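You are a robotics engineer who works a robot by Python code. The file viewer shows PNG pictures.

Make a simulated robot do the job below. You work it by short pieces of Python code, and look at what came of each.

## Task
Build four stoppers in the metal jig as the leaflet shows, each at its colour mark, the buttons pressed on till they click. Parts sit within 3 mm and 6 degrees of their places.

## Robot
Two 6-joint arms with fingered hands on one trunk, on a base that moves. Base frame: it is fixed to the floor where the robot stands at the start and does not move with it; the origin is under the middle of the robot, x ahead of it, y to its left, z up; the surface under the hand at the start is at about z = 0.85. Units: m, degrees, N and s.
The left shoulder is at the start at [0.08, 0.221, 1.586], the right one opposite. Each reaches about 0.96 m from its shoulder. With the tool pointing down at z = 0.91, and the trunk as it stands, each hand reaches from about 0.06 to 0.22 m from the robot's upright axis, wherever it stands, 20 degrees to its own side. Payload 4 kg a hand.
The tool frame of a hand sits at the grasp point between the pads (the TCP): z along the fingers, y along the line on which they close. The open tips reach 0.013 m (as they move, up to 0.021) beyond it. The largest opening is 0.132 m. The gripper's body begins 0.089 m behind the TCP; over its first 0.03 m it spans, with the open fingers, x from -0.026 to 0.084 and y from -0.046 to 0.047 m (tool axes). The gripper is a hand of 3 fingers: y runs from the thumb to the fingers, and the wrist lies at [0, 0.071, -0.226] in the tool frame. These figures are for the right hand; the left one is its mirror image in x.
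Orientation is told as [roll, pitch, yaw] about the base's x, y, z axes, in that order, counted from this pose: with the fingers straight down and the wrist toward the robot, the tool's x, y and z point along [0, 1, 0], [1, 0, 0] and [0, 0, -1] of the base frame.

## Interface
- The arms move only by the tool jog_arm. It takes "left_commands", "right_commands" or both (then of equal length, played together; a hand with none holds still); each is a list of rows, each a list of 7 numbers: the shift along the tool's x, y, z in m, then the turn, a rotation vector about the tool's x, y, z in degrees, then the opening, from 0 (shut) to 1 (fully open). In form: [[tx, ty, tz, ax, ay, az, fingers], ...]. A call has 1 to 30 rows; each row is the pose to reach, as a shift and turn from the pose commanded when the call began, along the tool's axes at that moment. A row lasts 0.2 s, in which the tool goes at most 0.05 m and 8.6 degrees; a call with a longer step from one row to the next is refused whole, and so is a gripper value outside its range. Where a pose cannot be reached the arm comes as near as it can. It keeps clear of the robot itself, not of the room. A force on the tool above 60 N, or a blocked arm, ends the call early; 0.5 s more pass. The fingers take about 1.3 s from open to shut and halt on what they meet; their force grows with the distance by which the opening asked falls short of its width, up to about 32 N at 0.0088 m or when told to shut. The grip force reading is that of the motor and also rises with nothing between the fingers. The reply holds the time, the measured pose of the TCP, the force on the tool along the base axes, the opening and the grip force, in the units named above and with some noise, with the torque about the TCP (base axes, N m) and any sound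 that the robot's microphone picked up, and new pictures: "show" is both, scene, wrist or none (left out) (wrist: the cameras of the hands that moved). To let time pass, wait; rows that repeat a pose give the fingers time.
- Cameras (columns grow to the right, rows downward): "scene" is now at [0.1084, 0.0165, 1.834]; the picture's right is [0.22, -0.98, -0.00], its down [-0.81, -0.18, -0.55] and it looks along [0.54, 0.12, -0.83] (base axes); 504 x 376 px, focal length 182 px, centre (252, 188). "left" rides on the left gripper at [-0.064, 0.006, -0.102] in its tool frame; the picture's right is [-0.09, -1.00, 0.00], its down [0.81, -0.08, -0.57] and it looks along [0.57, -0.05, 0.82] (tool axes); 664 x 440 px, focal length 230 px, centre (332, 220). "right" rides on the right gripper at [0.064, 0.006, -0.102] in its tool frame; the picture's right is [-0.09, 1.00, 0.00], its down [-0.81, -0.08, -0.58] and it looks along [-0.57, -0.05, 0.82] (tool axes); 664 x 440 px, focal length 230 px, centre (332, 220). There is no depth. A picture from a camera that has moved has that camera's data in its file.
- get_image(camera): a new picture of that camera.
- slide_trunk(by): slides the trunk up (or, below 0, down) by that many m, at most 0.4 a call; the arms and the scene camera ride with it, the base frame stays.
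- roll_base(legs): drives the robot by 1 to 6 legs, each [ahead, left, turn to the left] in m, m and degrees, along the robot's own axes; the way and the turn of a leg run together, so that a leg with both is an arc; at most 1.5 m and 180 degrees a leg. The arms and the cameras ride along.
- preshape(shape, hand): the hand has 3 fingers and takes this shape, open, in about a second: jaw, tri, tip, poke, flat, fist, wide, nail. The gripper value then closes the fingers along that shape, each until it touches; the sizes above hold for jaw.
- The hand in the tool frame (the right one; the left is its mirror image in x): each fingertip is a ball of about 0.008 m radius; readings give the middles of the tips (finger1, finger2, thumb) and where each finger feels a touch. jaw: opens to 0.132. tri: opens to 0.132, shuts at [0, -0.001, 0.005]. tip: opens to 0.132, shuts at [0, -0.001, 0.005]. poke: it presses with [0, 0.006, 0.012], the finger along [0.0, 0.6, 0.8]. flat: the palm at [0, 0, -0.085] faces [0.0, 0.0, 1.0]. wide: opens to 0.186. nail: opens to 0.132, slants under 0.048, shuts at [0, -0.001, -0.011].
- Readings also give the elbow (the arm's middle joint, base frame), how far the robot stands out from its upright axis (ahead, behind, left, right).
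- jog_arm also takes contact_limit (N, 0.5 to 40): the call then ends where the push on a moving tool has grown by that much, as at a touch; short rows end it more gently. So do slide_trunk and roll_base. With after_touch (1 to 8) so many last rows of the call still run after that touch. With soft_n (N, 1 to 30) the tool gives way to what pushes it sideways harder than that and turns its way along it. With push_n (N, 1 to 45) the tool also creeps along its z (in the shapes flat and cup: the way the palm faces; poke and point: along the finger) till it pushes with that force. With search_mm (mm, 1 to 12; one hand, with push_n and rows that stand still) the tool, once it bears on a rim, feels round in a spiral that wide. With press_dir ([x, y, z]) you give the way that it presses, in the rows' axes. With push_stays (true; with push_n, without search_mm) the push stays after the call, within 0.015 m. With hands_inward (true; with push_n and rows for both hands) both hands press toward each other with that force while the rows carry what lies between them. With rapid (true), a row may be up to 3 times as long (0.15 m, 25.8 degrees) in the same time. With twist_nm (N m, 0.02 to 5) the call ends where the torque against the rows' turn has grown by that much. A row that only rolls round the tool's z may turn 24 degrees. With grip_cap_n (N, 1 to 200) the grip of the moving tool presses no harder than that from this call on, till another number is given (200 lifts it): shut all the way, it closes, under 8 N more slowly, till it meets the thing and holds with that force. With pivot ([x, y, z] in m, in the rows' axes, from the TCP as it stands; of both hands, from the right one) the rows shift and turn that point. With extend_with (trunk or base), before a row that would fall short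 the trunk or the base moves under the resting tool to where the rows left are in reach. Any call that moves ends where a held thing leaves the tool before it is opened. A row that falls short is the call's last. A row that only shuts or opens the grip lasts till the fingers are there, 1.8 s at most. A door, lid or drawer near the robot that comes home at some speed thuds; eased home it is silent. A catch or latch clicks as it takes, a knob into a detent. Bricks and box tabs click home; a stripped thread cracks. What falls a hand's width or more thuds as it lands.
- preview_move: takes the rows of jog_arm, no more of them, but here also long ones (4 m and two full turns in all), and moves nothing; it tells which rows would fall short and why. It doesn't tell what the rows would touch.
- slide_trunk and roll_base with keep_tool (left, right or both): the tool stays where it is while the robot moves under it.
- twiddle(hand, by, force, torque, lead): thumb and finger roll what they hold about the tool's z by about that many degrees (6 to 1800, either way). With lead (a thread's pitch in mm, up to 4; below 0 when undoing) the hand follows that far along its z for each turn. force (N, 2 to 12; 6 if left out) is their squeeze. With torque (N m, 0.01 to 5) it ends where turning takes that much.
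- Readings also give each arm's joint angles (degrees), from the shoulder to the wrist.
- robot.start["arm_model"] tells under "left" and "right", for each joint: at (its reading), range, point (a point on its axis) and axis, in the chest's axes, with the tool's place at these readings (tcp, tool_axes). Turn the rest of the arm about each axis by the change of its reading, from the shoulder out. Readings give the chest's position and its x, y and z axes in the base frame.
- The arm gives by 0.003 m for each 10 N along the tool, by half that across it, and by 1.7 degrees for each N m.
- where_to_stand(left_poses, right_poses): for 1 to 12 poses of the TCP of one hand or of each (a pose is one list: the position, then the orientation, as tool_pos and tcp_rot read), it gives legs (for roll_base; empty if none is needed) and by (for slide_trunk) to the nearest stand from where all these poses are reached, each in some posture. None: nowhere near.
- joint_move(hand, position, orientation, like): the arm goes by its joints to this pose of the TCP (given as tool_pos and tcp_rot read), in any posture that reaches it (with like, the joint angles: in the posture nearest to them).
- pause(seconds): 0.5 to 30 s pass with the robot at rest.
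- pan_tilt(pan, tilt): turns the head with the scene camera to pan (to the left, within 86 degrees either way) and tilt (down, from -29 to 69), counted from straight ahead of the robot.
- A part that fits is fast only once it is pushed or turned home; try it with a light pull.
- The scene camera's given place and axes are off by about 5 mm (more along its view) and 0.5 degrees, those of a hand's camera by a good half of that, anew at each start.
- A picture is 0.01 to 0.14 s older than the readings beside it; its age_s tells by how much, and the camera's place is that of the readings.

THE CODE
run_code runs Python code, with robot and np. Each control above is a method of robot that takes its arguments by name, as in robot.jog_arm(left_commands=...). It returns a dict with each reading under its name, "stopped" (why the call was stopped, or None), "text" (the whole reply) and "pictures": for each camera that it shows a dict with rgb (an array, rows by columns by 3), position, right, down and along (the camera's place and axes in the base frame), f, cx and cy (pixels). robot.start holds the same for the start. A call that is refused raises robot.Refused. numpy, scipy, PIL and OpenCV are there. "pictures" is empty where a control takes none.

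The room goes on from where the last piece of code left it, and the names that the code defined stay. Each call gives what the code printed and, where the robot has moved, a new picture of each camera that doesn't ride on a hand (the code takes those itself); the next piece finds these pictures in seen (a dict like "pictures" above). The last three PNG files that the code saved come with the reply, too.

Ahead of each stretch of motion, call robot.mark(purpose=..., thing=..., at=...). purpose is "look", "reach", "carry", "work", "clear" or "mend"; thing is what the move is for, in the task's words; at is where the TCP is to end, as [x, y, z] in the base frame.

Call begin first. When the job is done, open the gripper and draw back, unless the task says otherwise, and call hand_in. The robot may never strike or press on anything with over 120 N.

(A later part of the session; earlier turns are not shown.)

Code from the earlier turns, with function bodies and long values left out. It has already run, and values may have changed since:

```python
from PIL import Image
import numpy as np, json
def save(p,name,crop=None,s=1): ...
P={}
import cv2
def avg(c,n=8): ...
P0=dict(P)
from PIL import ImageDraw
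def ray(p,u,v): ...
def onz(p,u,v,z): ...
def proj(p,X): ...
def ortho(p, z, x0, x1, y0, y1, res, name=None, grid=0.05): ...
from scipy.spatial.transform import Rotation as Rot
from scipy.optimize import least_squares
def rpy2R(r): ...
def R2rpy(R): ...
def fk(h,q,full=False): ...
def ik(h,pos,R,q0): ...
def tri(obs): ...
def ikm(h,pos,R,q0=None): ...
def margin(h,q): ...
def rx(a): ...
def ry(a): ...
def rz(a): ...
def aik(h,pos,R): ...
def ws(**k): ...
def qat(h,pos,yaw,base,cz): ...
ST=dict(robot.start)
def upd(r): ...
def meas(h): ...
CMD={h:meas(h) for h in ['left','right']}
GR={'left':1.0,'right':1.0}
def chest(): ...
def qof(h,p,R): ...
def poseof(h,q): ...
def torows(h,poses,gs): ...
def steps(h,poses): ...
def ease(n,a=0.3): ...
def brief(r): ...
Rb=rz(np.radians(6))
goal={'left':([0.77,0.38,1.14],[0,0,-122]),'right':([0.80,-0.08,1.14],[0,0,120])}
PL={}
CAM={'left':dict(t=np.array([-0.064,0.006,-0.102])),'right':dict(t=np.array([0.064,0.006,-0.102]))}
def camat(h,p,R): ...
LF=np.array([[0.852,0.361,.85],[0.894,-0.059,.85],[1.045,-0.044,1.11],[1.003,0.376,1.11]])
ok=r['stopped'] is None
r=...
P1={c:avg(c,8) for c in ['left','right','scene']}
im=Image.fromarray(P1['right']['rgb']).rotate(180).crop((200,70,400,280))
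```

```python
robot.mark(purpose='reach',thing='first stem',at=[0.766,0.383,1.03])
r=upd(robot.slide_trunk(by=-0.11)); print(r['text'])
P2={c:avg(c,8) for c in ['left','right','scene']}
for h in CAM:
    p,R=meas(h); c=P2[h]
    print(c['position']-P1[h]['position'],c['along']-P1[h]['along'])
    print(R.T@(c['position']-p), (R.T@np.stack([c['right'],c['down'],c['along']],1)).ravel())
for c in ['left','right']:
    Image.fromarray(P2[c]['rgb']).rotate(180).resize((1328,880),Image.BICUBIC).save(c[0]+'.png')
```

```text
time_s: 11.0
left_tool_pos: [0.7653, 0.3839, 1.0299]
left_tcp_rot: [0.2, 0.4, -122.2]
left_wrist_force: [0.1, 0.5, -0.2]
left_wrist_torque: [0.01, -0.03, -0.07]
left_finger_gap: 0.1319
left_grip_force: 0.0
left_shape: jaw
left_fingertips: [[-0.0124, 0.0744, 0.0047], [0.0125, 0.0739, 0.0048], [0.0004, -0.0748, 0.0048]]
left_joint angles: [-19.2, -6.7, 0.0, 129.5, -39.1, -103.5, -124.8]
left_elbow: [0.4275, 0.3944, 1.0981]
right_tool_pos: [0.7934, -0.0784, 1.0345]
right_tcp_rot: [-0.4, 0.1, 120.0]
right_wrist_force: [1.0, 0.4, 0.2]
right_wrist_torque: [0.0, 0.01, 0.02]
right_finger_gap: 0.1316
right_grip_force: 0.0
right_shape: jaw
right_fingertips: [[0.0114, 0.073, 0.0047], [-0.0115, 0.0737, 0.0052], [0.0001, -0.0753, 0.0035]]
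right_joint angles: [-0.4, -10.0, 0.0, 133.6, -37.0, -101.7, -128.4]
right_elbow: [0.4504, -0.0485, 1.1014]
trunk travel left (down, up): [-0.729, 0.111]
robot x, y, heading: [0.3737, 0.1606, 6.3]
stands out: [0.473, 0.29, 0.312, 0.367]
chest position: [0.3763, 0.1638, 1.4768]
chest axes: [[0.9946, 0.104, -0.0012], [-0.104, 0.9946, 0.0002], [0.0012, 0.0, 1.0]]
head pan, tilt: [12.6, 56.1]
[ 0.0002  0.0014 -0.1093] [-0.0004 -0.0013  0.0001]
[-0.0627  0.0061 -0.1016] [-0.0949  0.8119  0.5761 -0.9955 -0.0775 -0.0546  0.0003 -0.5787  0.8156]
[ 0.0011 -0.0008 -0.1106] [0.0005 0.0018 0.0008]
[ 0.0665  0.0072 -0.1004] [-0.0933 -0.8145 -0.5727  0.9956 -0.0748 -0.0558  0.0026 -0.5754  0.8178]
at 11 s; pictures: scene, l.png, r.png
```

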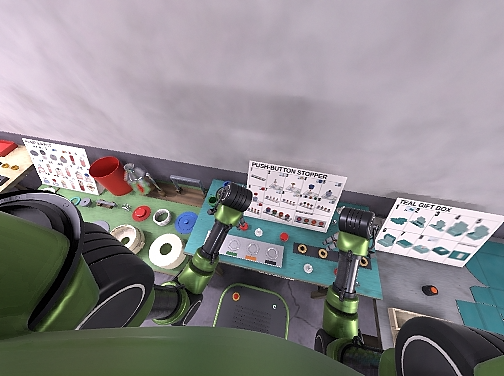

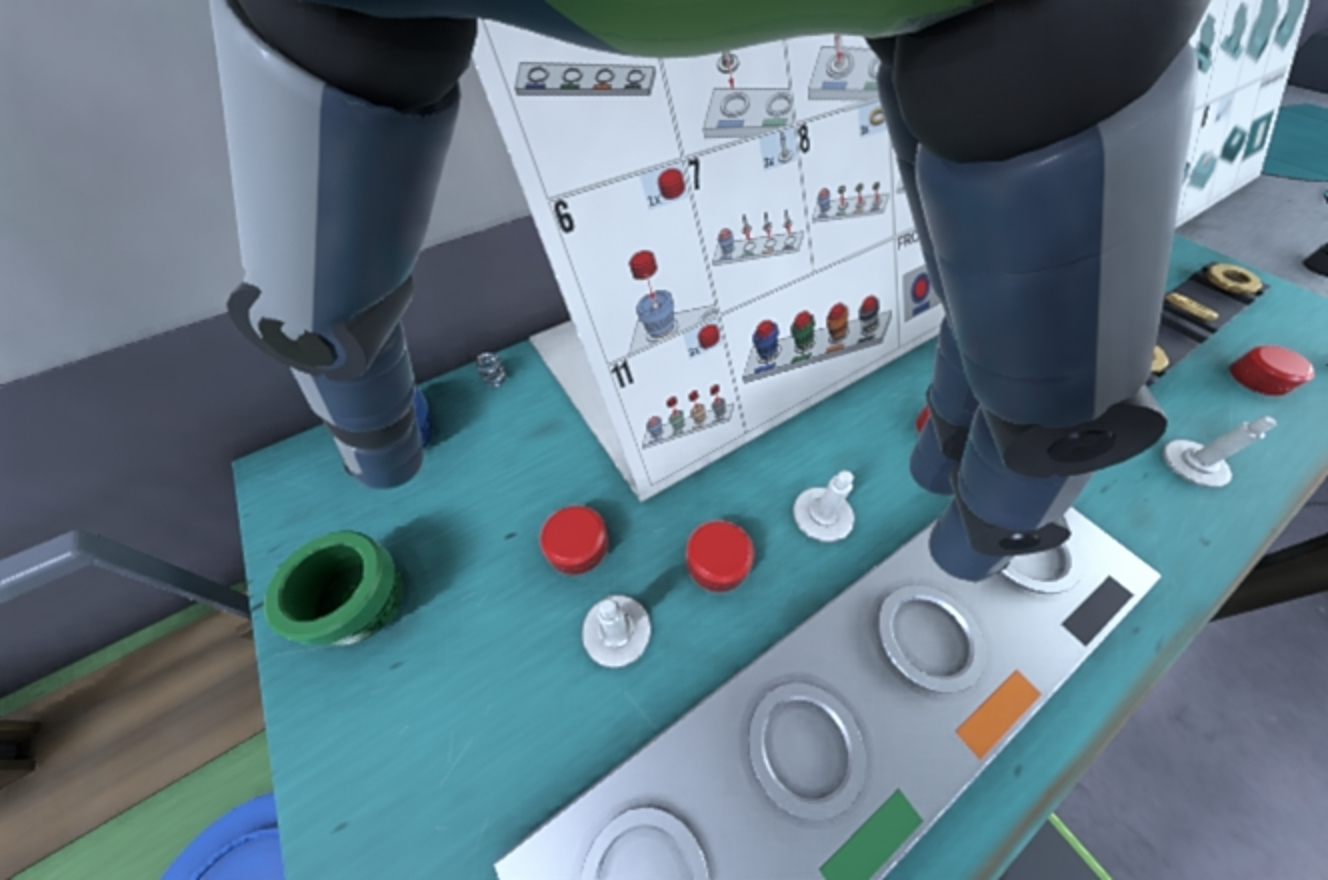

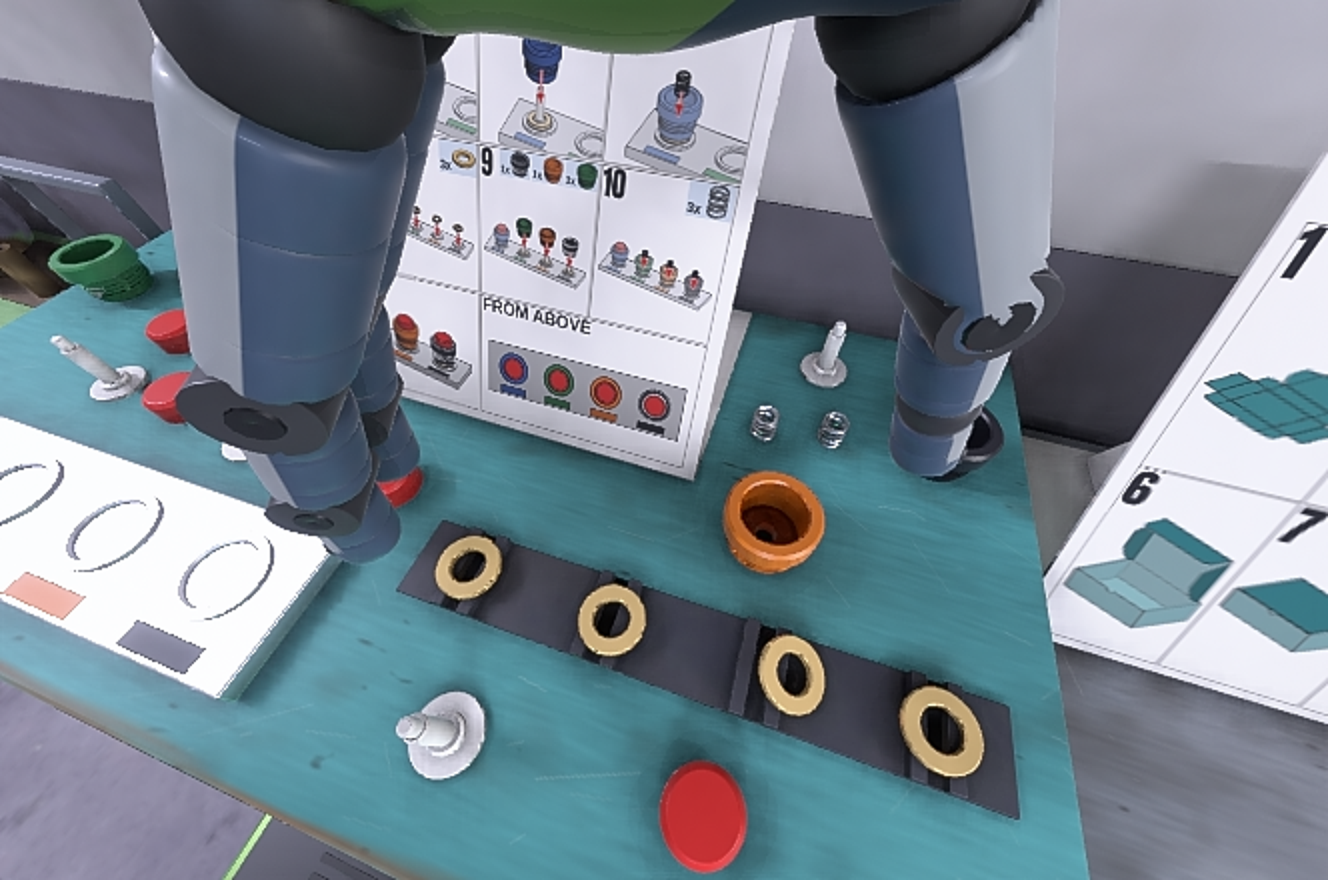

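```python
from scipy.ndimage import map_coordinates, gaussian_filter1d
from scipy.spatial import ConvexHull
V={}
for i,PP in enumerate([P0,P1,P2]):
    for h in ['left','right']: V[h[0]+str(i)]=dict(PP[h],hand=h)
par=dict(zt=0.85, rd=0.0195,td=0.004, rb=0.0195,hb=0.018,cb=0.0012, rw=0.0195,zw=0.010,tw=0.004,
         jx=0.6915,jy=0.305,jth=np.radians(6.0),jp=0.092,jz=0.012,mo=-0.043,ml=0.025,mw=0.0065,jl=0.19,jf=-0.052,jb=0.042)
XY=dict(S1=(0.780,0.407),S2=(0.786,0.254),S3=(0.697,0.002),S4=(1.039,-0.115),B1=(0.838,0.408),B2=(0.79,0.333),B3=(0.80,0.133),B4=(0.722,-0.13),
        W1=(0.774,0.044),W2=(0.783,-0.049),W4=(0.805,-0.228))
for k,v in XY.items(): par[k+'x'],par[k+'y']=v
for h in 'lr':
    for j in range(6): par['c%s%d'%(h,j)]=0.0
def camfix(v,par,name=None):
    h=v['hand'][0]; M=np.stack([v['right'],v['down'],v['along']],1)
    U,_,Vt=np.linalg.svd(M); M=U@Vt
    d=np.array([par['c%s%d'%(h,j)] for j in range(6)])
    if name is not None and name+'_0' in par: d=d+np.array([par['%s_%d'%(name,j)] for j in range(6)])
    M2=M@Rot.from_rotvec(d[3:]).as_matrix()
    return dict(v,position=v['position']+M@d[:3],right=M2[:,0],down=M2[:,1],along=M2[:,2])
def rings(k,p):
    z=p['zt']
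    if k[0]=='S': return [(p['rd'],z),(p['rd'],z+p['td'])]
    if k[0]=='B': return [(p['rb'],z),(p['rb'],z+p['hb']-p['cb']),(p['rb']-p['cb'],z+p['hb'])]
    if k[0]=='W': return [(p['rw'],z+p['zw']),(p['rw'],z+p['zw']+p['tw'])]
def jigpt(p,u,v):
    c,s=np.cos(p['jth']),np.sin(p['jth']); u=np.asarray(u,float); v=np.asarray(v,float)
    return np.stack([p['jx']+c*u-s*v,p['jy']+s*u+c*v,np.full(np.broadcast(u,v).shape,p['zt']+p['jz'])],-1)
def model(k,p,a,b):
    if k[0]=='M':
        i=int(k[1]); return jigpt(p,p['mo']+a*p['mw'],(1.5-i)*p['jp']+b*p['ml'])
    rg=np.array(rings(k,p))[a.astype(int)]
    return np.stack([p[k+'x']+rg[:,0]*np.cos(b),p[k+'y']+rg[:,0]*np.sin(b),rg[:,1]],-1)
def samples(k,p,cam):
    if k[0]=='M':
        t=np.linspace(-.85,.85,12); t2=np.linspace(-.5,.5,4)
        a=np.r_[np.ones(12),-np.ones(12),t2,t2]; b=np.r_[t,t,np.ones(4),-np.ones(4)]
        uv=proj(cam,model(k,p,a,b)); da=np.r_[np.zeros(24),np.ones(8)]*.01; tt=proj(cam,model(k,p,a+da,b+.01-da))-uv
        n=np.stack([tt[:,1],-tt[:,0]],1); n/=np.linalg.norm(n,axis=1)[:,None]
        n*=np.sign(((uv-uv.mean(0))*n).sum(1))[:,None]; return a,b,uv,n
    nr=len(rings(k,p)); A,B=np.meshgrid(np.arange(nr),np.linspace(0,2*np.pi,360,endpoint=False),indexing='ij'); A=A.ravel();B=B.ravel()
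    uv=proj(cam,model(k,p,A,B)); th=np.linspace(0,2*np.pi,48,endpoint=False); n=np.stack([np.cos(th),np.sin(th)],1)
    j=np.argmax(uv@n.T,0); return A[j],B[j],uv[j],n
WT={'S':[1,0,0],'B':[1,-1,0],'W':[.6,.4,0],'M0':[-1,0,0],'M1':[-.5,0,-.5],'M2':[0,0,-1],'M3':[-.33,-.33,-.33]}
def findedge(img,uv,n,rng,thr):
    s=np.arange(-rng-1.5,rng+1.51,0.125)
    pts=uv[:,None]+n[:,None]*s[None,:,None]
    pr=map_coordinates(img,[pts[...,1]-.5,pts[...,0]-.5],order=1,mode='nearest')
    g=-gaussian_filter1d(pr,5,axis=1,order=1)*8; g[:,:12]=0; g[:,-12:]=0
    j=np.argmax(g,1); gm=g[np.arange(len(j)),j]
    ok=(gm>thr)&(j>12)&(j<len(s)-13)&(uv[:,0]>4)&(uv[:,0]<660)&(uv[:,1]>4)&(uv[:,1]<436)
    return uv+n*s[j][:,None],ok
SEE={'l0':'S1 S2 B1 B2 B3 M0 M2 M3','l1':'S1 S2 B1 B2 B3 M1 M2 M3','l2':'S1 S2 S3 B1 B2 B4 M1 M2 M3',
     'r0':'S4 B4 W2 W4','r1':'S3 S4 B3 B4 W1 W2 W4 M0 M1 M2 M3','r2':'S1 S3 S4 B4 W1 W2 W4 M2 M3'}
def extract(par,rng,SEE):
    O=[]
    for vn,ks in SEE.items():
        cam=camfix(V[vn],par,vn)
        for k in ks.split():
            a,b,uv,n=samples(k,par,cam); img=cam['rgb'].astype(float)@np.array(WT.get(k,WT.get(k[0])))
            pt,ok=findedge(img,uv,n,rng,12)
            if ok.sum()>5: O.append((vn,k,a[ok],b[ok],pt[ok],n[ok]))
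    return O
def solve(par,O,free,prior):
    def f(x):
        p=dict(par); p.update(zip(free,x)); cams={vn:camfix(V[vn],p,vn) for vn in set(o[0] for o in O)}
        res=[((pt-proj(cams[vn],model(k,p,a,b)))*n).sum(1)/0.4 for vn,k,a,b,pt,n in O]
        return np.concatenate(res+[np.array([(p[k]-m)/s for k,(m,s) in prior.items()])])
    s=least_squares(f,[par[k] for k in free],x_scale=1e-3,loss='soft_l1',max_nfev=25)
    p=dict(par); p.update(zip(free,s.x)); 
    sd=np.sqrt(np.diag(np.linalg.pinv(s.jac.T@s.jac)))
    return p,s.fun*0.4,dict(zip(free,sd))
free=[k for k in par if k not in('jl','jf','jb','mo','cb')]
prior={'c%s%d'%(h,j):(0,0.003 if j<3 else 0.006) for h in 'lr' for j in range(6)}
prior.update(zt=(0.85,0.005),td=(0.004,0.001),tw=(0.004,0.001))
for rng in [5,4,2.5,2]:
    O=extract(par,rng,SEE); par,res,sd=solve(par,O,free,prior); print(rng,len(res),np.median(abs(res)),res.std())
print({k:(round(par[k],4),round(sd[k],4)) for k in free}.__repr__().replace('np.float64',''))
def show(vn,par,O,name,crop=None,s=3):
    cam=camfix(V[vn],par,vn); im=Image.fromarray(cam['rgb']).resize((664*s,440*s),Image.BICUBIC); d=ImageDraw.Draw(im)
    for v2,k,a,b,pt,n in O:
        if v2!=vn: continue
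        for q in pt*s: d.point(tuple(q),fill=(255,0,255))
        for q in proj(cam,model(k,par,a,b))*s: d.ellipse([q[0]-1,q[1]-1,q[0]+1,q[1]+1],fill=(0,255,0))
    if crop: im=im.crop([c*s for c in crop])
    im.rotate(180).save(name)
show('l2',par,O,'l.png',(0,0,450,300)); show('r2',par,O,'r.png',(130,0,650,300))
```

```text
5 2034 0.20902550739589698 0.5561842716559664
4 2094 0.1895395343161673 0.4146700897448151
2.5 2089 0.15018207626075267 0.3551029995777298
2 2088 0.13940824619708353 0.3482118052392029
{'zt': ((0.8525), (0.0016)), 'rd': ((0.0191), (0.0)), 'td': ((0.0015), (0.0002)), 'rb': ((0.0194), (0.0)), 'hb': ((0.0168), (0.0002)), 'rw': ((0.019), (0.0001)), 'zw': ((0.0089), (0.0006)), 'tw': ((0.0032), (0.0004)), 'jx': ((0.6954), (0.0003)), 'jy': ((0.3038), (0.0003)), 'jth': ((0.1082), (0.0009)), 'jp': ((0.09), (0.0001)), 'jz': ((0.0116), (0.0002)), 'ml': ((0.0247), (0.0001)), 'mw': ((0.0068), (0.0)), 'S1x': ((0.7822), (0.0004)), 'S1y': ((0.4076), (0.0004)), 'S2x': ((0.7867), (0.0003)), 'S2y': ((0.2569), (0.0002)), 'S3x': ((0.6984), (0.0001)), 'S3y': ((-0.0006), (0.0001)), 'S4x': ((1.0379), (0.0003)), 'S4y': ((-0.1186), (0.0003)), 'B1x': ((0.8414), (0.0005)), 'B1y': ((0.4091), (0.0003)), 'B2x': ((0.7914), (0.0004)), 'B2y': ((0.3346), (0.0003)), 'B3x': ((0.8014), (0.0002)), 'B3y': ((0.133), (0.0002)), 'B4x': ((0.7231), (0.0001)), 'B4y': ((-0.1315), (0.0001)), 'W1x': ((0.7733), (0.0002)), 'W1y': ((0.0405), (0.0002)), 'W2x': ((0.7818), (0.0001)), 'W2y': ((-0.053), (0.0001)), 'W4x': ((0.8026), (0.0002)), 'W4y': ((-0.2289), (0.0003)), 'cl0': ((-0.0002), (0.0005)), 'cl1': ((0.0028), (0.0007)), 'cl2': ((0.0031), (0.0012)), 'cl3': ((0.0039), (0.0005)), 'cl4': ((0.0014), (0.0006)), 'cl5': ((0.0063), (0.0007)), 'cr0': ((-0.0017), (0.0001)), 'cr1': ((-0.0029), (0.0009)),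 'cr2': ((-0.0023), (0.0011)), 'cr3': ((-0.0072), (0.0004)), 'cr4': ((-0.003), (0.0006)), 'cr5': ((0.0051), (0.0008))}
at 11 s; pictures: l.png, r.png
```

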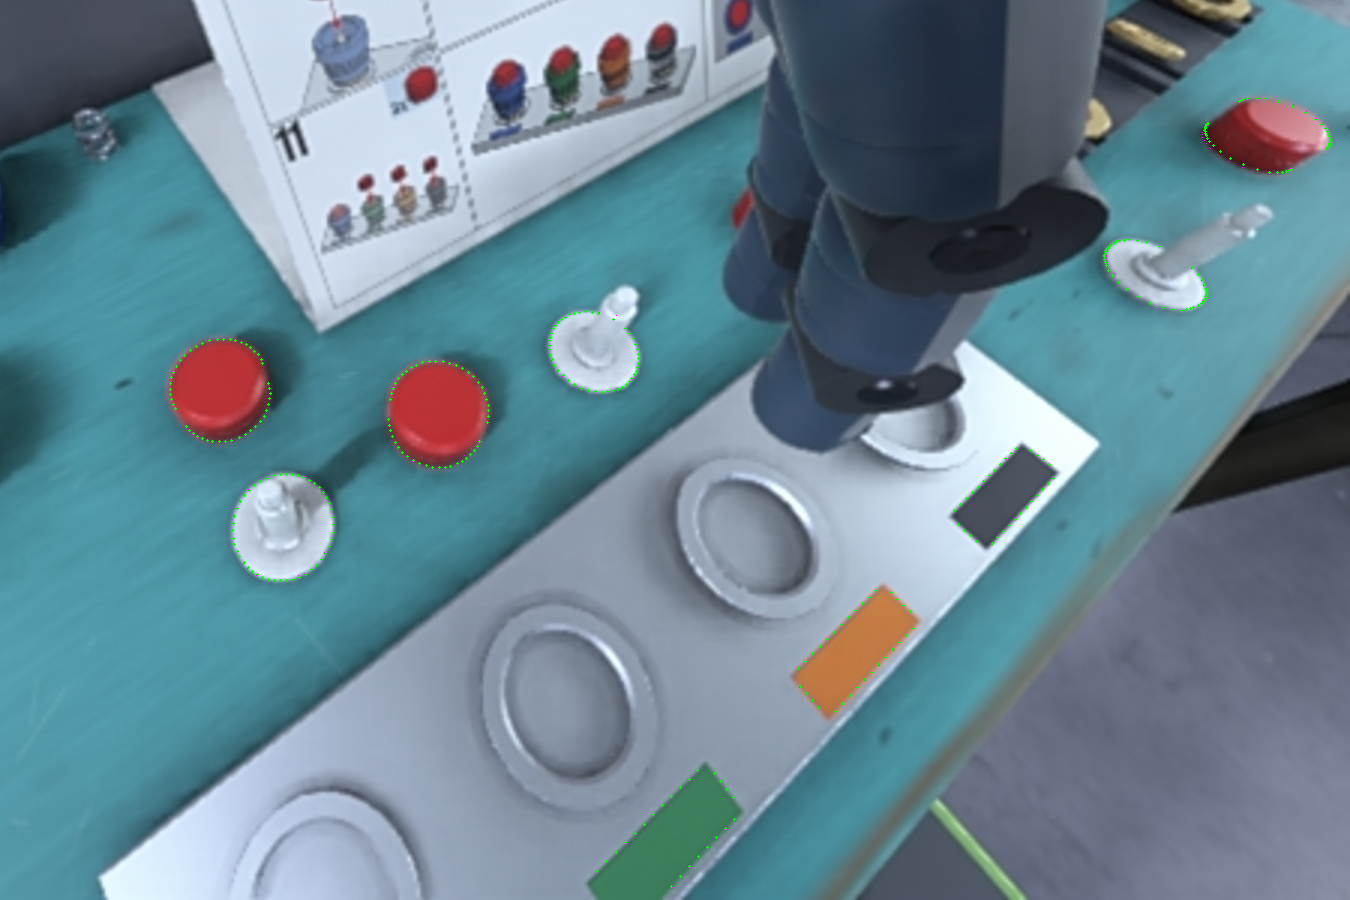

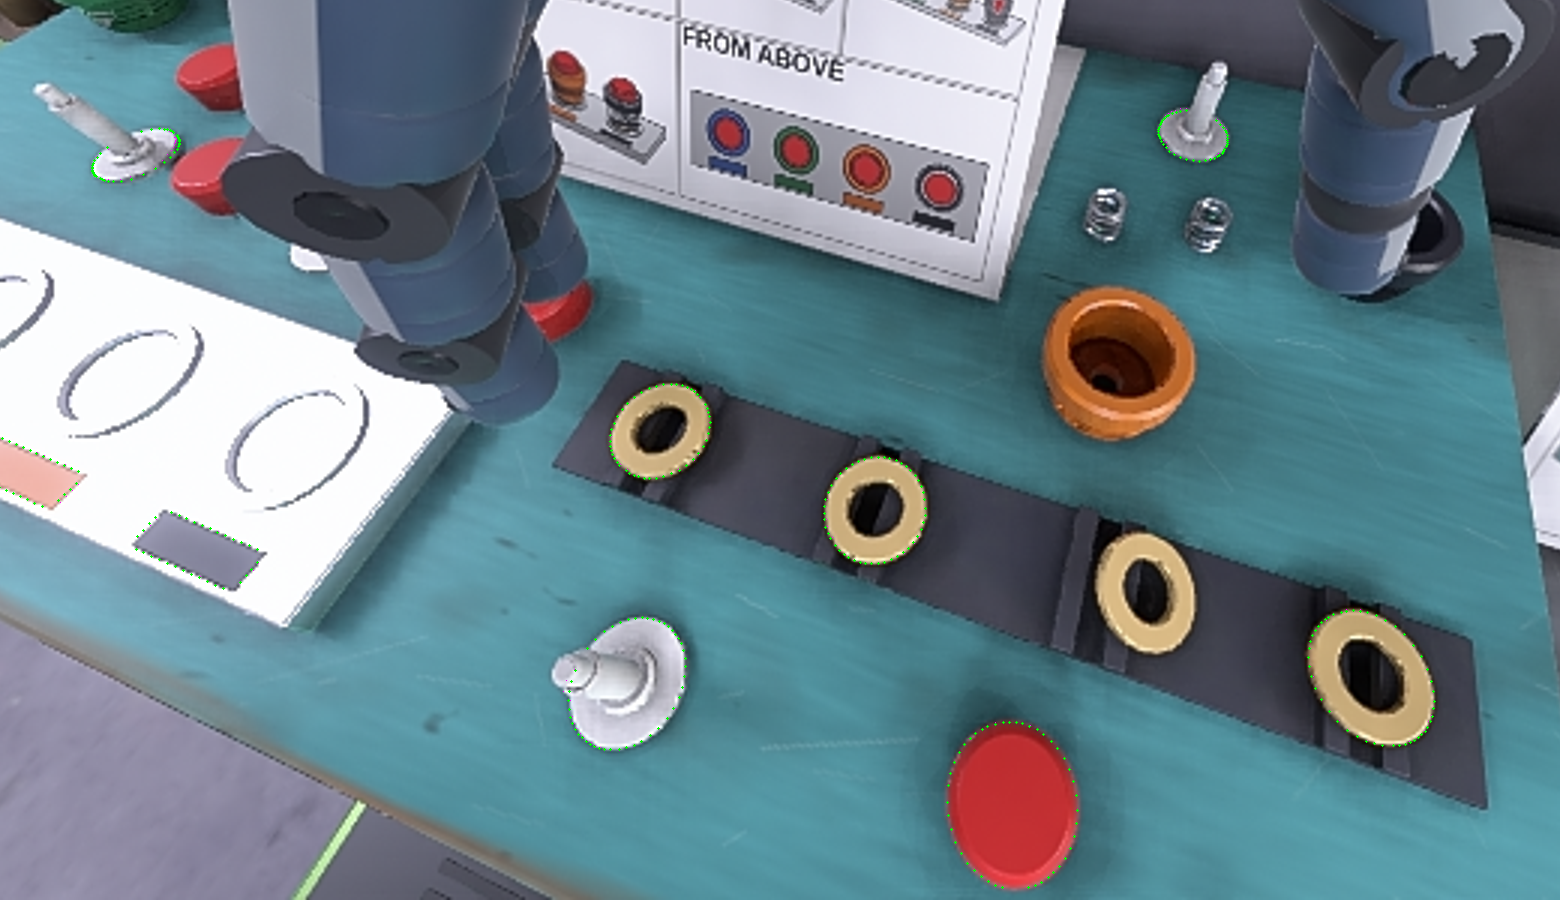

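```python
def nomR(h):
    s=1 if h=='right' else -1
    al=np.array([-0.064*s,-0.006,0.0915]); al/=np.linalg.norm(al)
    rt=np.cross(al,[0,0,1.]); rt/=np.linalg.norm(rt)
    return np.stack([rt,np.cross(al,rt),al],1)
print(nomR('left'),nomR('right'))
NT={'left':np.array([-0.064,0.006,-0.102]),'right':np.array([0.064,0.006,-0.102])}
def toolfrom(v):
    h=v['hand']; M=np.stack([v['right'],v['down'],v['along']],1); U,_,Vt=np.linalg.svd(M); M=U@Vt
    R=M@nomR(h).T; return v['position']-R@NT[h],R
for vn in V:
    p,R=toolfrom(V[vn]); print(vn,p,R2rpy(R))
def circ(c,r,ax=np.eye(3),n=60):
    t=np.linspace(0,2*np.pi,n); return np.array(c)+r*(np.outer(np.cos(t),ax[:,0])+np.outer(np.sin(t),ax[:,1]))
def sphere(cam,c,r):
    d=c-cam['position']; D=np.linalg.norm(d); d/=D; a=np.cross(d,[0.3,0.5,0.8]); a/=np.linalg.norm(a)
    return circ(c-d*r*r/D,r*np.sqrt(1-r*r/D/D),np.stack([a,np.cross(d,a),d],1))
def draw(cam,curves,name=None,crop=None,s=4,cols=None,gain=None):
    if crop is None:
        uv=np.concatenate([proj(cam,c) for c in curves]); m=25
        crop=(max(0,int(uv[:,0].min()-m)),max(0,int(uv[:,1].min()-m)),min(664,int(uv[:,0].max()+m)),min(440,int(uv[:,1].max()+m)))
        s=max(2,min(10,int(900/max(crop[2]-crop[0],crop[3]-crop[1]))))
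    a=cam['rgb']
    if gain: a=np.clip((a.astype(float)-gain[0])*255/(gain[1]-gain[0]),0,255).astype(np.uint8)
    im=Image.fromarray(a).crop(crop); im=im.resize((im.width*s,im.height*s),Image.BICUBIC); d=ImageDraw.Draw(im)
    for i,c in enumerate(curves):
        col=cols[i] if cols else (255,0,255)
        for q in (proj(cam,c)-crop[:2])*s: d.rectangle([q[0]-.8,q[1]-.8,q[0]+.8,q[1]+.8],fill=col)
    im=im.rotate(180)
    if name: im.save(name)
    return im
def side(ims,name):
    W=sum(i.width for i in ims); H=max(i.height for i in ims); o=Image.new('RGB',(W,H)); x=0
    for i in ims: o.paste(i,(x,0)); x+=i.width
    o.save(name)
for vn in ['l2','r2']:
    h=V[vn]['hand']; cam=camfix(V[vn],par); p,R=toolfrom(V[vn])
    cs=[sphere(cam,p+R@np.array(t),0.008) for t in ST[h+'_fingertips']]
    cs+=[sphere(cam,p+R@(np.array(t)-[0,0,0.012]),0.008) for t in ST[h+'_fingertips']]
    draw(cam,cs,h[0]+'.png',cols=[(255,0,255)]*3+[(255,255,0)]*3,crop=(130,130,540,280),s=4)
ims=[ortho(camfix(V[vn],par),par['zt']+par['jz']+0.003,0.63,0.76,0.11,0.5,0.0003,grid=0.01) for vn in ['l0','l1','l2']]
o=Image.new('RGB',(ims[0].width,ims[0].height*3))
for i,im in enumerate(ims): o.paste(im,(0,i*im.height))
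o.save('s.png')
```

```text
[[-0.0933  0.8147  0.5723]
 [-0.9956 -0.0764 -0.0537]
 [ 0.     -0.5748  0.8183]] [[-0.0933 -0.8147 -0.5723]
 [ 0.9956 -0.0764 -0.0537]
 [ 0.     -0.5748  0.8183]]
l0 [0.7297 0.2209 1.0899] [ -0.0237 -28.6126  -0.0055]
r0 [ 0.6721 -0.1133  1.0887] [-0.0442  0.1045  0.027 ]
l1 [0.7666 0.3818 1.1391] [   0.4447    0.4671 -122.0733]
r1 [ 0.7896 -0.0782  1.1434] [ -0.3404   0.287  119.9197]
l2 [0.7668 0.383  1.0298] [   0.4704    0.4065 -122.1147]
r2 [ 0.7908 -0.0788  1.0329] [ -0.4239   0.2527 120.0004]
at 11 s; pictures: l.png, r.png, s.png
```

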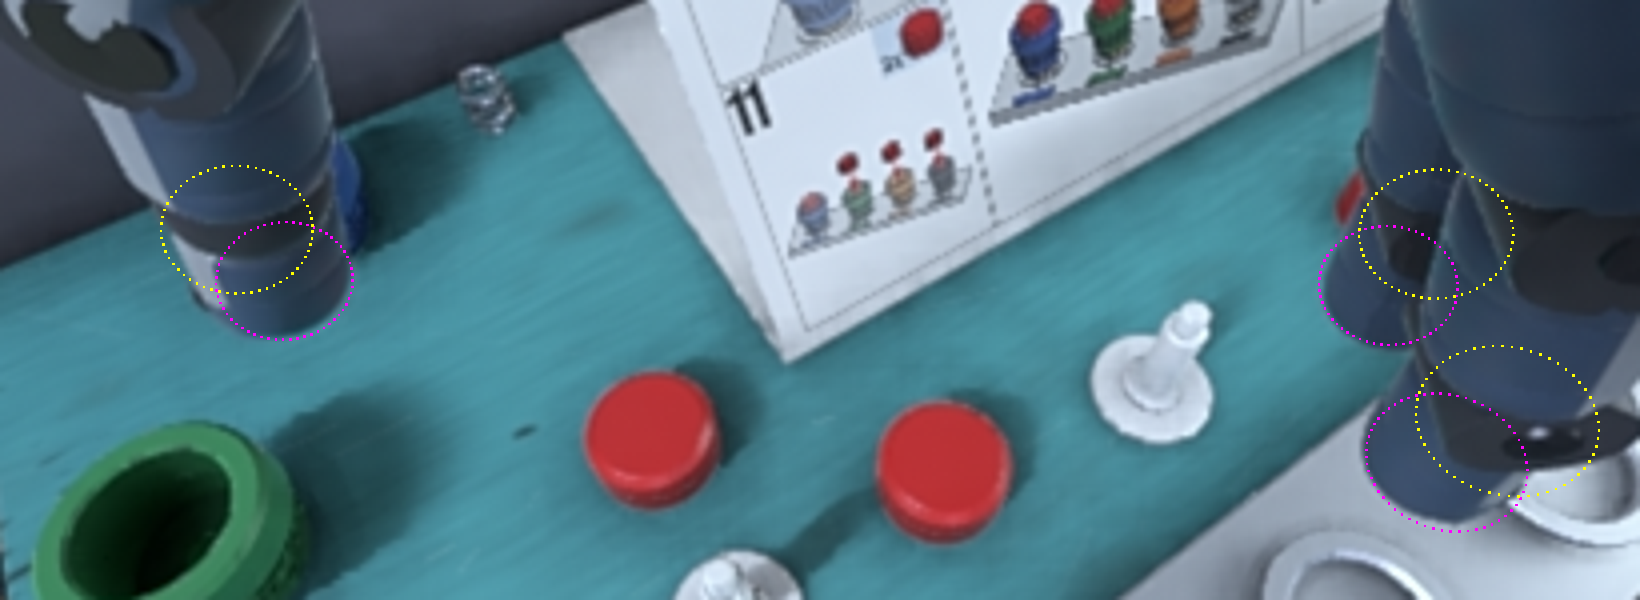

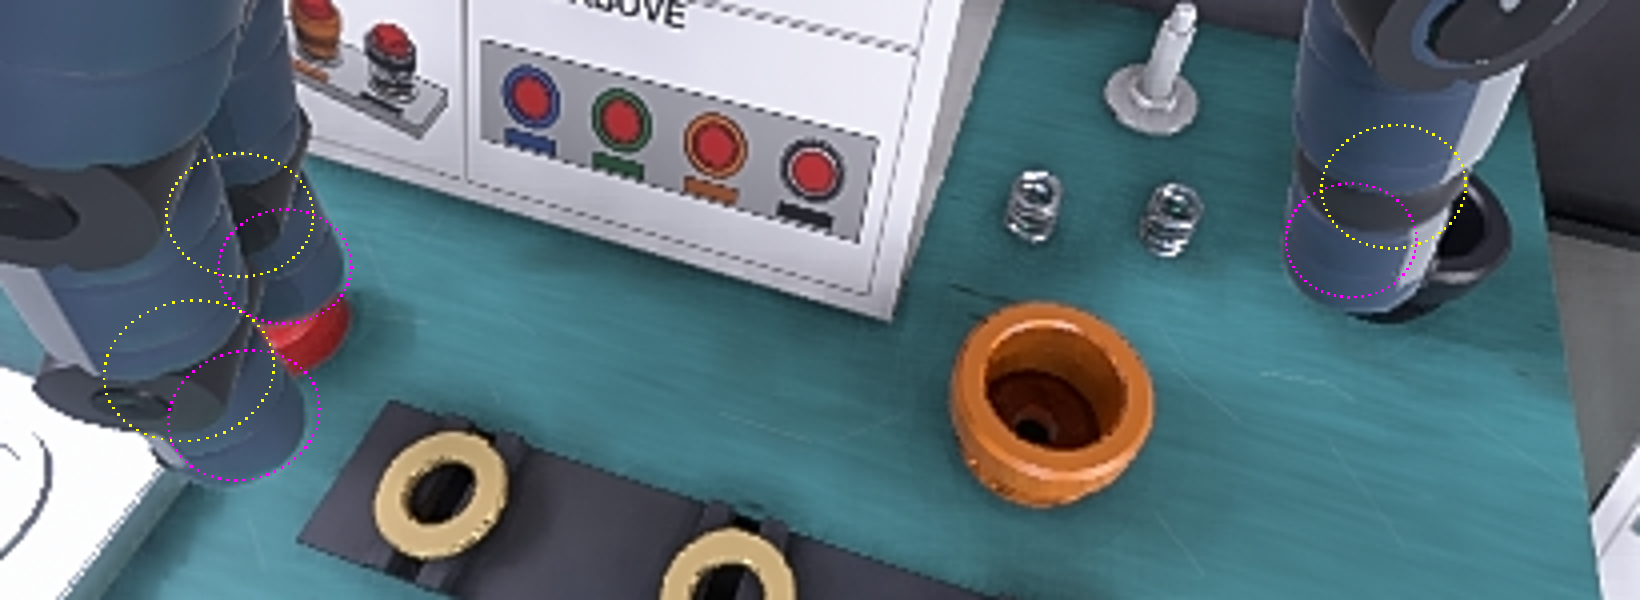

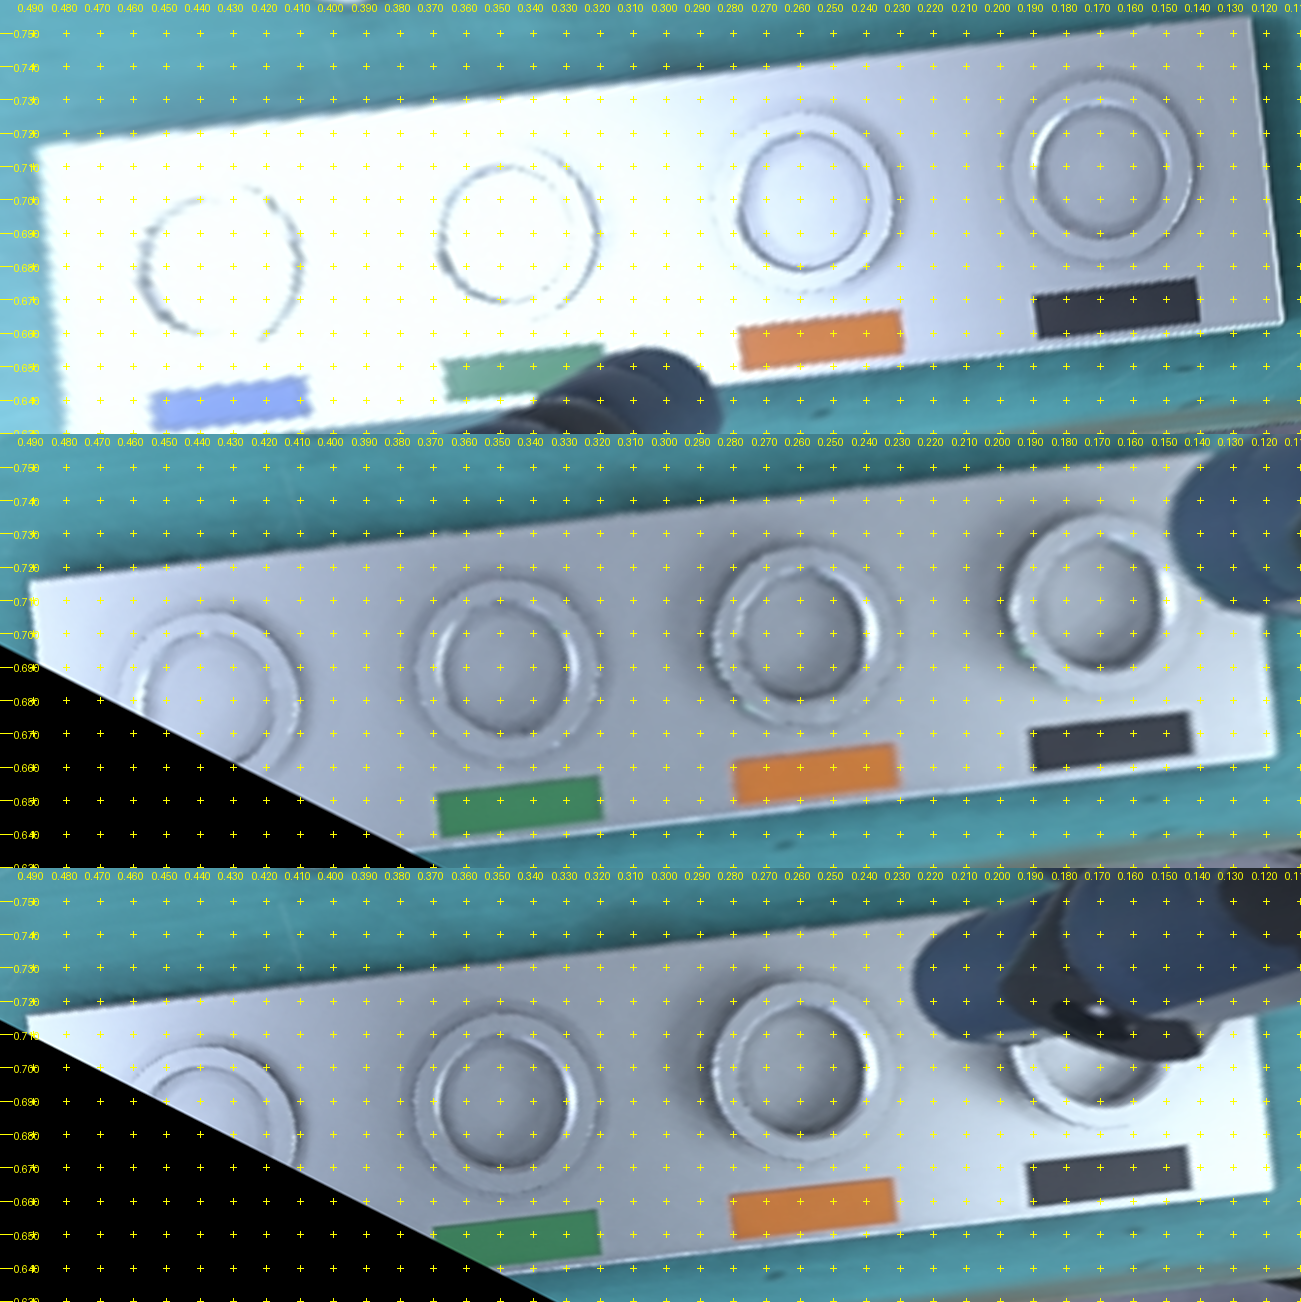

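```python
def elev(cam,xy,z0,z1,w,res=0.0001,grid=0.005):
    # picture on the upright plane through xy that faces the camera
    d=np.array([xy[0],xy[1],0])-cam['position']; d[2]=0; d/=np.linalg.norm(d); rt=np.array([d[1],-d[0],0])
    us=np.arange(-w,w,res); zs=np.arange(z1,z0,-res); ZZ,UU=np.meshgrid(zs,us,indexing='ij')
    X=np.array([xy[0],xy[1],0])+UU[...,None]*rt+ZZ[...,None]*np.array([0,0,1.])
    uv=proj(cam,X).astype(np.float32)-.5
    im=Image.fromarray(cv2.remap(cam['rgb'],uv[...,0],uv[...,1],cv2.INTER_CUBIC)); dr=ImageDraw.Draw(im)
    for z in np.arange(np.ceil(z0/grid)*grid,z1,grid):
        rr=(z1-z)/res; dr.text((0,rr-5),'%.3f'%z,fill=(255,255,0))
        for u in np.arange(-np.floor(w/grid)*grid,w,grid):
            c=(u+w)/res; dr.rectangle([c-1,rr-1,c+1,rr+1],fill=(255,0,255) if abs(u)<1e-6 else (255,255,0))
    return im
C={vn:camfix(V[vn],par) for vn in V}
xy=lambda k:(par[k+'x'],par[k+'y'])
side([elev(C['r2'],xy('S1'),0.835,0.915,0.022),elev(C['l2'],xy('S3'),0.835,0.915,0.022),elev(C['r0'],xy('S4'),0.835,0.915,0.022)],'s.png')
ims=[ortho(C[vn],z,0.83,1.04,-0.26,-0.06,0.0004,grid=0.01) for vn in ['r0','r1','r2'] for z in [0.892]]
side(ims,'r.png')
ims=[ortho(C[vn],z,0.82,1.05,0.39,0.59,0.0004,grid=0.01) for vn in ['l0','l1','l2'] for z in [0.892]]
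side(ims,'l.png')
```

```text
at 11 s; pictures: s.png, r.png, l.png
```

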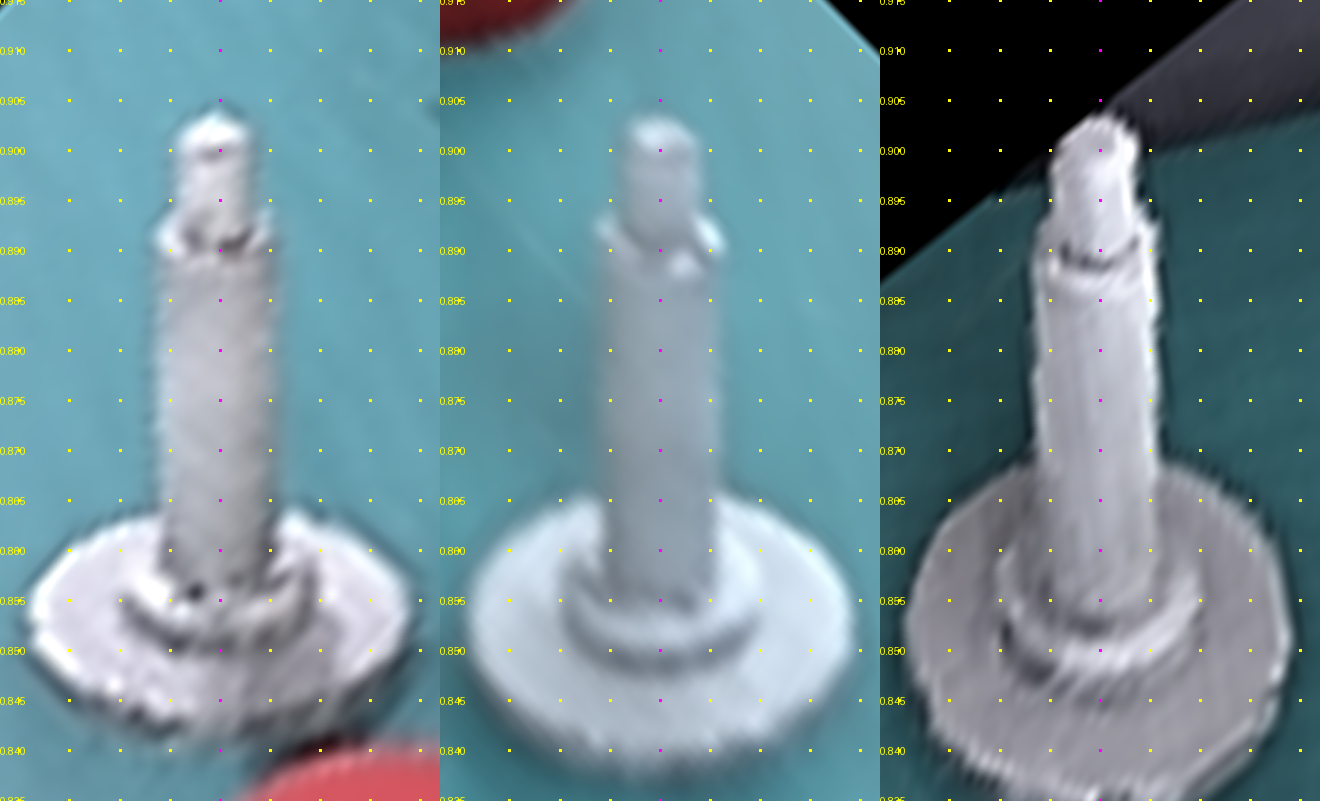

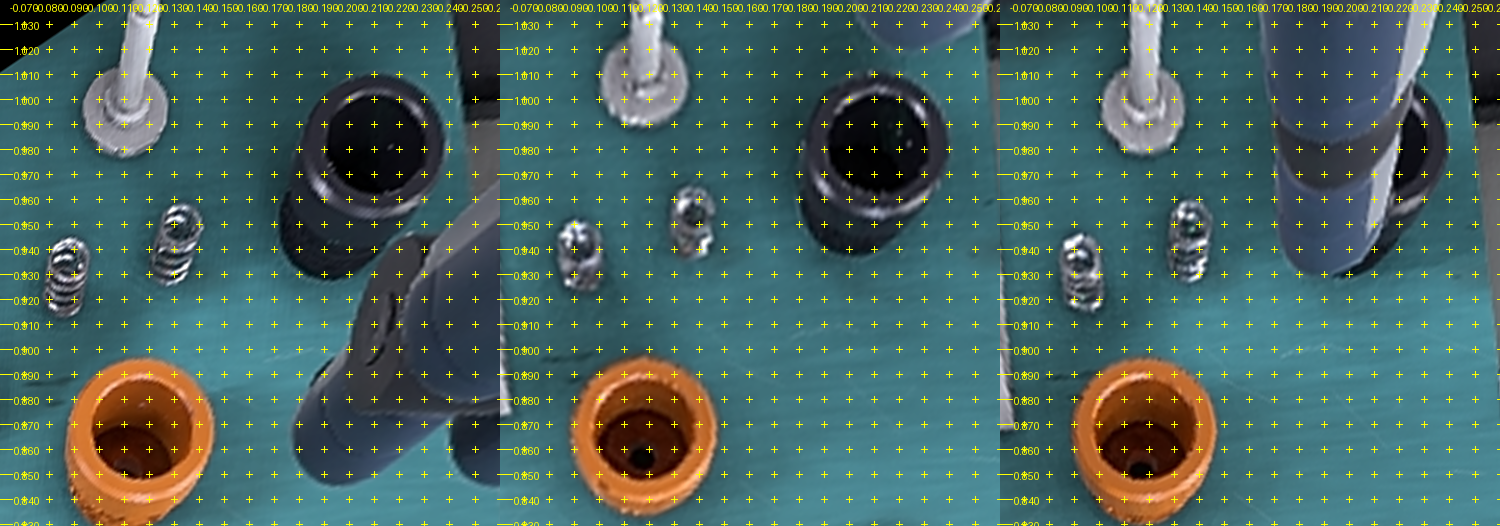

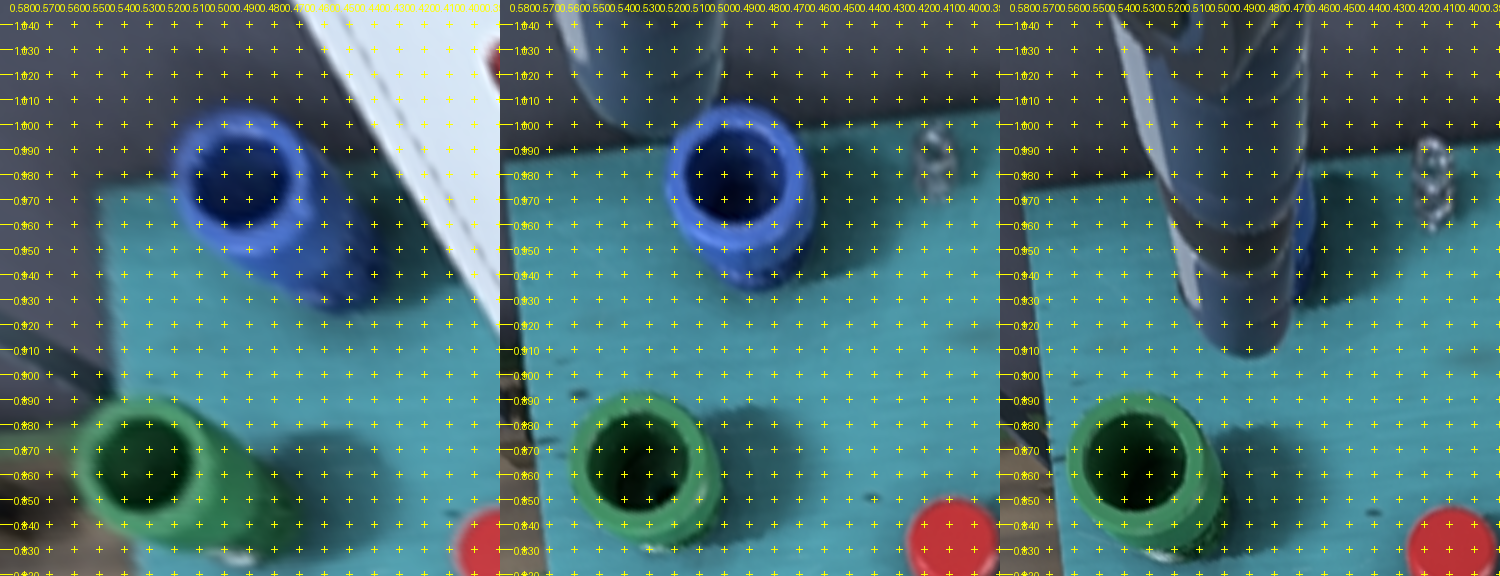

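```python
par['jx']-=0.0007; par['mo']+=0.0007
LAST={}
def look(h,n=5,name=None):
    v=dict(avg(h,n),hand=h); LAST[h]=v
    if name: V[name]=v
    return camfix(v,par)
def sync(h):
    v=dict(robot.get_image(camera=h)['pictures'][h],hand=h); CMD[h]=toolfrom(v); return CMD[h]
def Ry(yaw): return rpy2R([0,0,yaw])
def mkpath(h,pts,R1=None,g1=None,v=0.036,rad=0.04,rwin=(0,1),gwin=(0,1),a=0.35,n=None,start=None):
    p0,Ra=start or CMD[h]; pts=[p0]+[np.array(p,float) for p in pts]; R1=Ra if R1 is None else R1
    g0=GR[h]; g1=g0 if g1 is None else g1
    dense=[pts[0]]
    for i in range(1,len(pts)-1):
        A,B,Cc=pts[i-1],pts[i],pts[i+1]; la=np.linalg.norm(A-B); lc=np.linalg.norm(Cc-B)
        ra=min(rad,la*(0.5 if i>1 else 0.8)); rc=min(rad,lc*(0.5 if i<len(pts)-2 else 0.8))
        A2=B+(A-B)*ra/la; C2=B+(Cc-B)*rc/lc
        dense+=[(1-t)**2*A2+2*t*(1-t)*B+t*t*C2 for t in np.linspace(0,1,15)]
    dense.append(pts[-1]); dense=np.array(dense); L=np.r_[0,np.cumsum(np.linalg.norm(np.diff(dense,axis=0),axis=1))]
    rv=Rot.from_matrix(R1@Ra.T).as_rotvec()
    w=lambda s,win: np.clip((s-win[0])/(win[1]-win[0]),0,1)
    for m in ([n] if n else range(2,31)):
        ss=ease(m,a); ps=[np.array([np.interp(s*L[-1],L,dense[:,j]) for j in range(3)]) for s in ss]
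        poses=[(p,Rot.from_rotvec(rv*w(s,rwin)).as_matrix()@Ra) for p,s in zip(ps,ss)]
        gs=[g0+(g1-g0)*w(s,gwin) for s in ss]
        allp=[(p0,Ra)]+poses
        dl=max(np.linalg.norm(x[0]-y[0]) for x,y in zip(allp,allp[1:])); da=np.degrees(np.linalg.norm(rv))*np.max(np.diff(np.r_[0,w(ss,rwin)]))
        if dl<=v and da<=8.2 and np.max(np.abs(np.diff(np.r_[g0,gs])))<=0.17: break
    return poses,gs
def minmargin(h,poses):
    o=[]
    for p,R in poses:
        q=qof(h,p,R); o.append(-99 if q is None else margin(h,q))
    return np.round(o).astype(int)
def run(plans,check=True,quiet=False,**kw):
    n=max(len(p[0]) for p in plans.values()); args={}
    for h,(poses,gs) in plans.items():
        poses=list(poses)+[poses[-1]]*(n-len(poses)); gs=list(gs)+[gs[-1]]*(n-len(gs))
        args[h+'_commands']=torows(h,poses,gs)
    if check:
        t=robot.preview_move(**args)['text']
        if not t.startswith('every row is in reach'):
            print(t); 
            for h in plans: print(h,minmargin(h,plans[h][0]))
            raise RuntimeError('preview')
    r=upd(robot.jog_arm(**args,**kw))
    for h,(poses,gs) in plans.items():
        GR[h]=gs[-1]; tgt=poses[-1]; p,R=sync(h)
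        print(h,'rows',n,'at',p,R2rpy(R).round(2),'off mm',((p-tgt[0])*1000).round(1),'F',r[h+'_wrist_force'],'gap',r[h+'_finger_gap'],'grip',r[h+'_grip_force'])
    known=('time_s','left_','right_','trunk','robot x','stands','chest','head','left joints allow','right joints allow')
    ex=[l for l in r['text'].split('\n') if not l.startswith(known) or 'touch' in l or 'mean' in l]
    print('  t',r['time_s'],'stopped:',r['stopped'],'chest z',r['chest position'][2],ex)
    return r
def go(h,pts,R1=None,g1=None,check=True,kw={},**k): return run({h:mkpath(h,pts,R1,g1,**k)},check=check,**kw)
def G(gap): return gap/0.132
def yoff(rad):
    # where a round thing sits between the thumb and the two fingers, along tool y
    D=rad+0.008; return (D-np.sqrt(D*D-0.012**2))/2-0.0005
def tcpfor(xy,z,R,off):
    off=np.array(off,float); p=np.array([xy[0],xy[1],z])-R@off; return p
for h in ['left','right']: sync(h)
print(yoff(.006),yoff(.009),yoff(.019),yoff(.028))
RL=Ry(-122)
gp=tcpfor(xy('S1'),par['zt']+0.030,RL,[0,yoff(.006),0])
robot.mark(purpose='reach',thing='stem for the blue stopper',at=gp.tolist())
r=go('left',[gp+[0,0,0.09],gp+[0,0,0.042]],RL,G(0.036),v=0.025)
cam=look('left',name='l3')
draw(cam,[circ([*xy('S1'),par['zt']+z],rr) for rr,z in [(0.019,0.002),(0.004,0.049)]]+[sphere(cam,CMD['left'][0]+CMD['left'][1]@np.array(t),0.008) for t in ST['left_fingertips']],'l.png',crop=(100,0,564,330),s=3)
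print(ST['left_fingertips'])
```

```text
0.00289444872453601 0.0019792027106038525 0.0009066133775521763 0.0005294372515228592
left rows 6 at [0.7849 0.4119 0.924 ] [   0.05    0.1  -122.03] off mm [ 1.2  1.9 -0.6] F [0.7, 0.1, -0.8] gap 0.0342 grip 0.1
  t 13.4 stopped: None chest z 1.4767 []
[[-0.0123, 0.0254, 0.0049], [0.0122, 0.0252, 0.0044], [0.0002, -0.0265, 0.0047]]
at 13 s; pictures: scene, l.png
```

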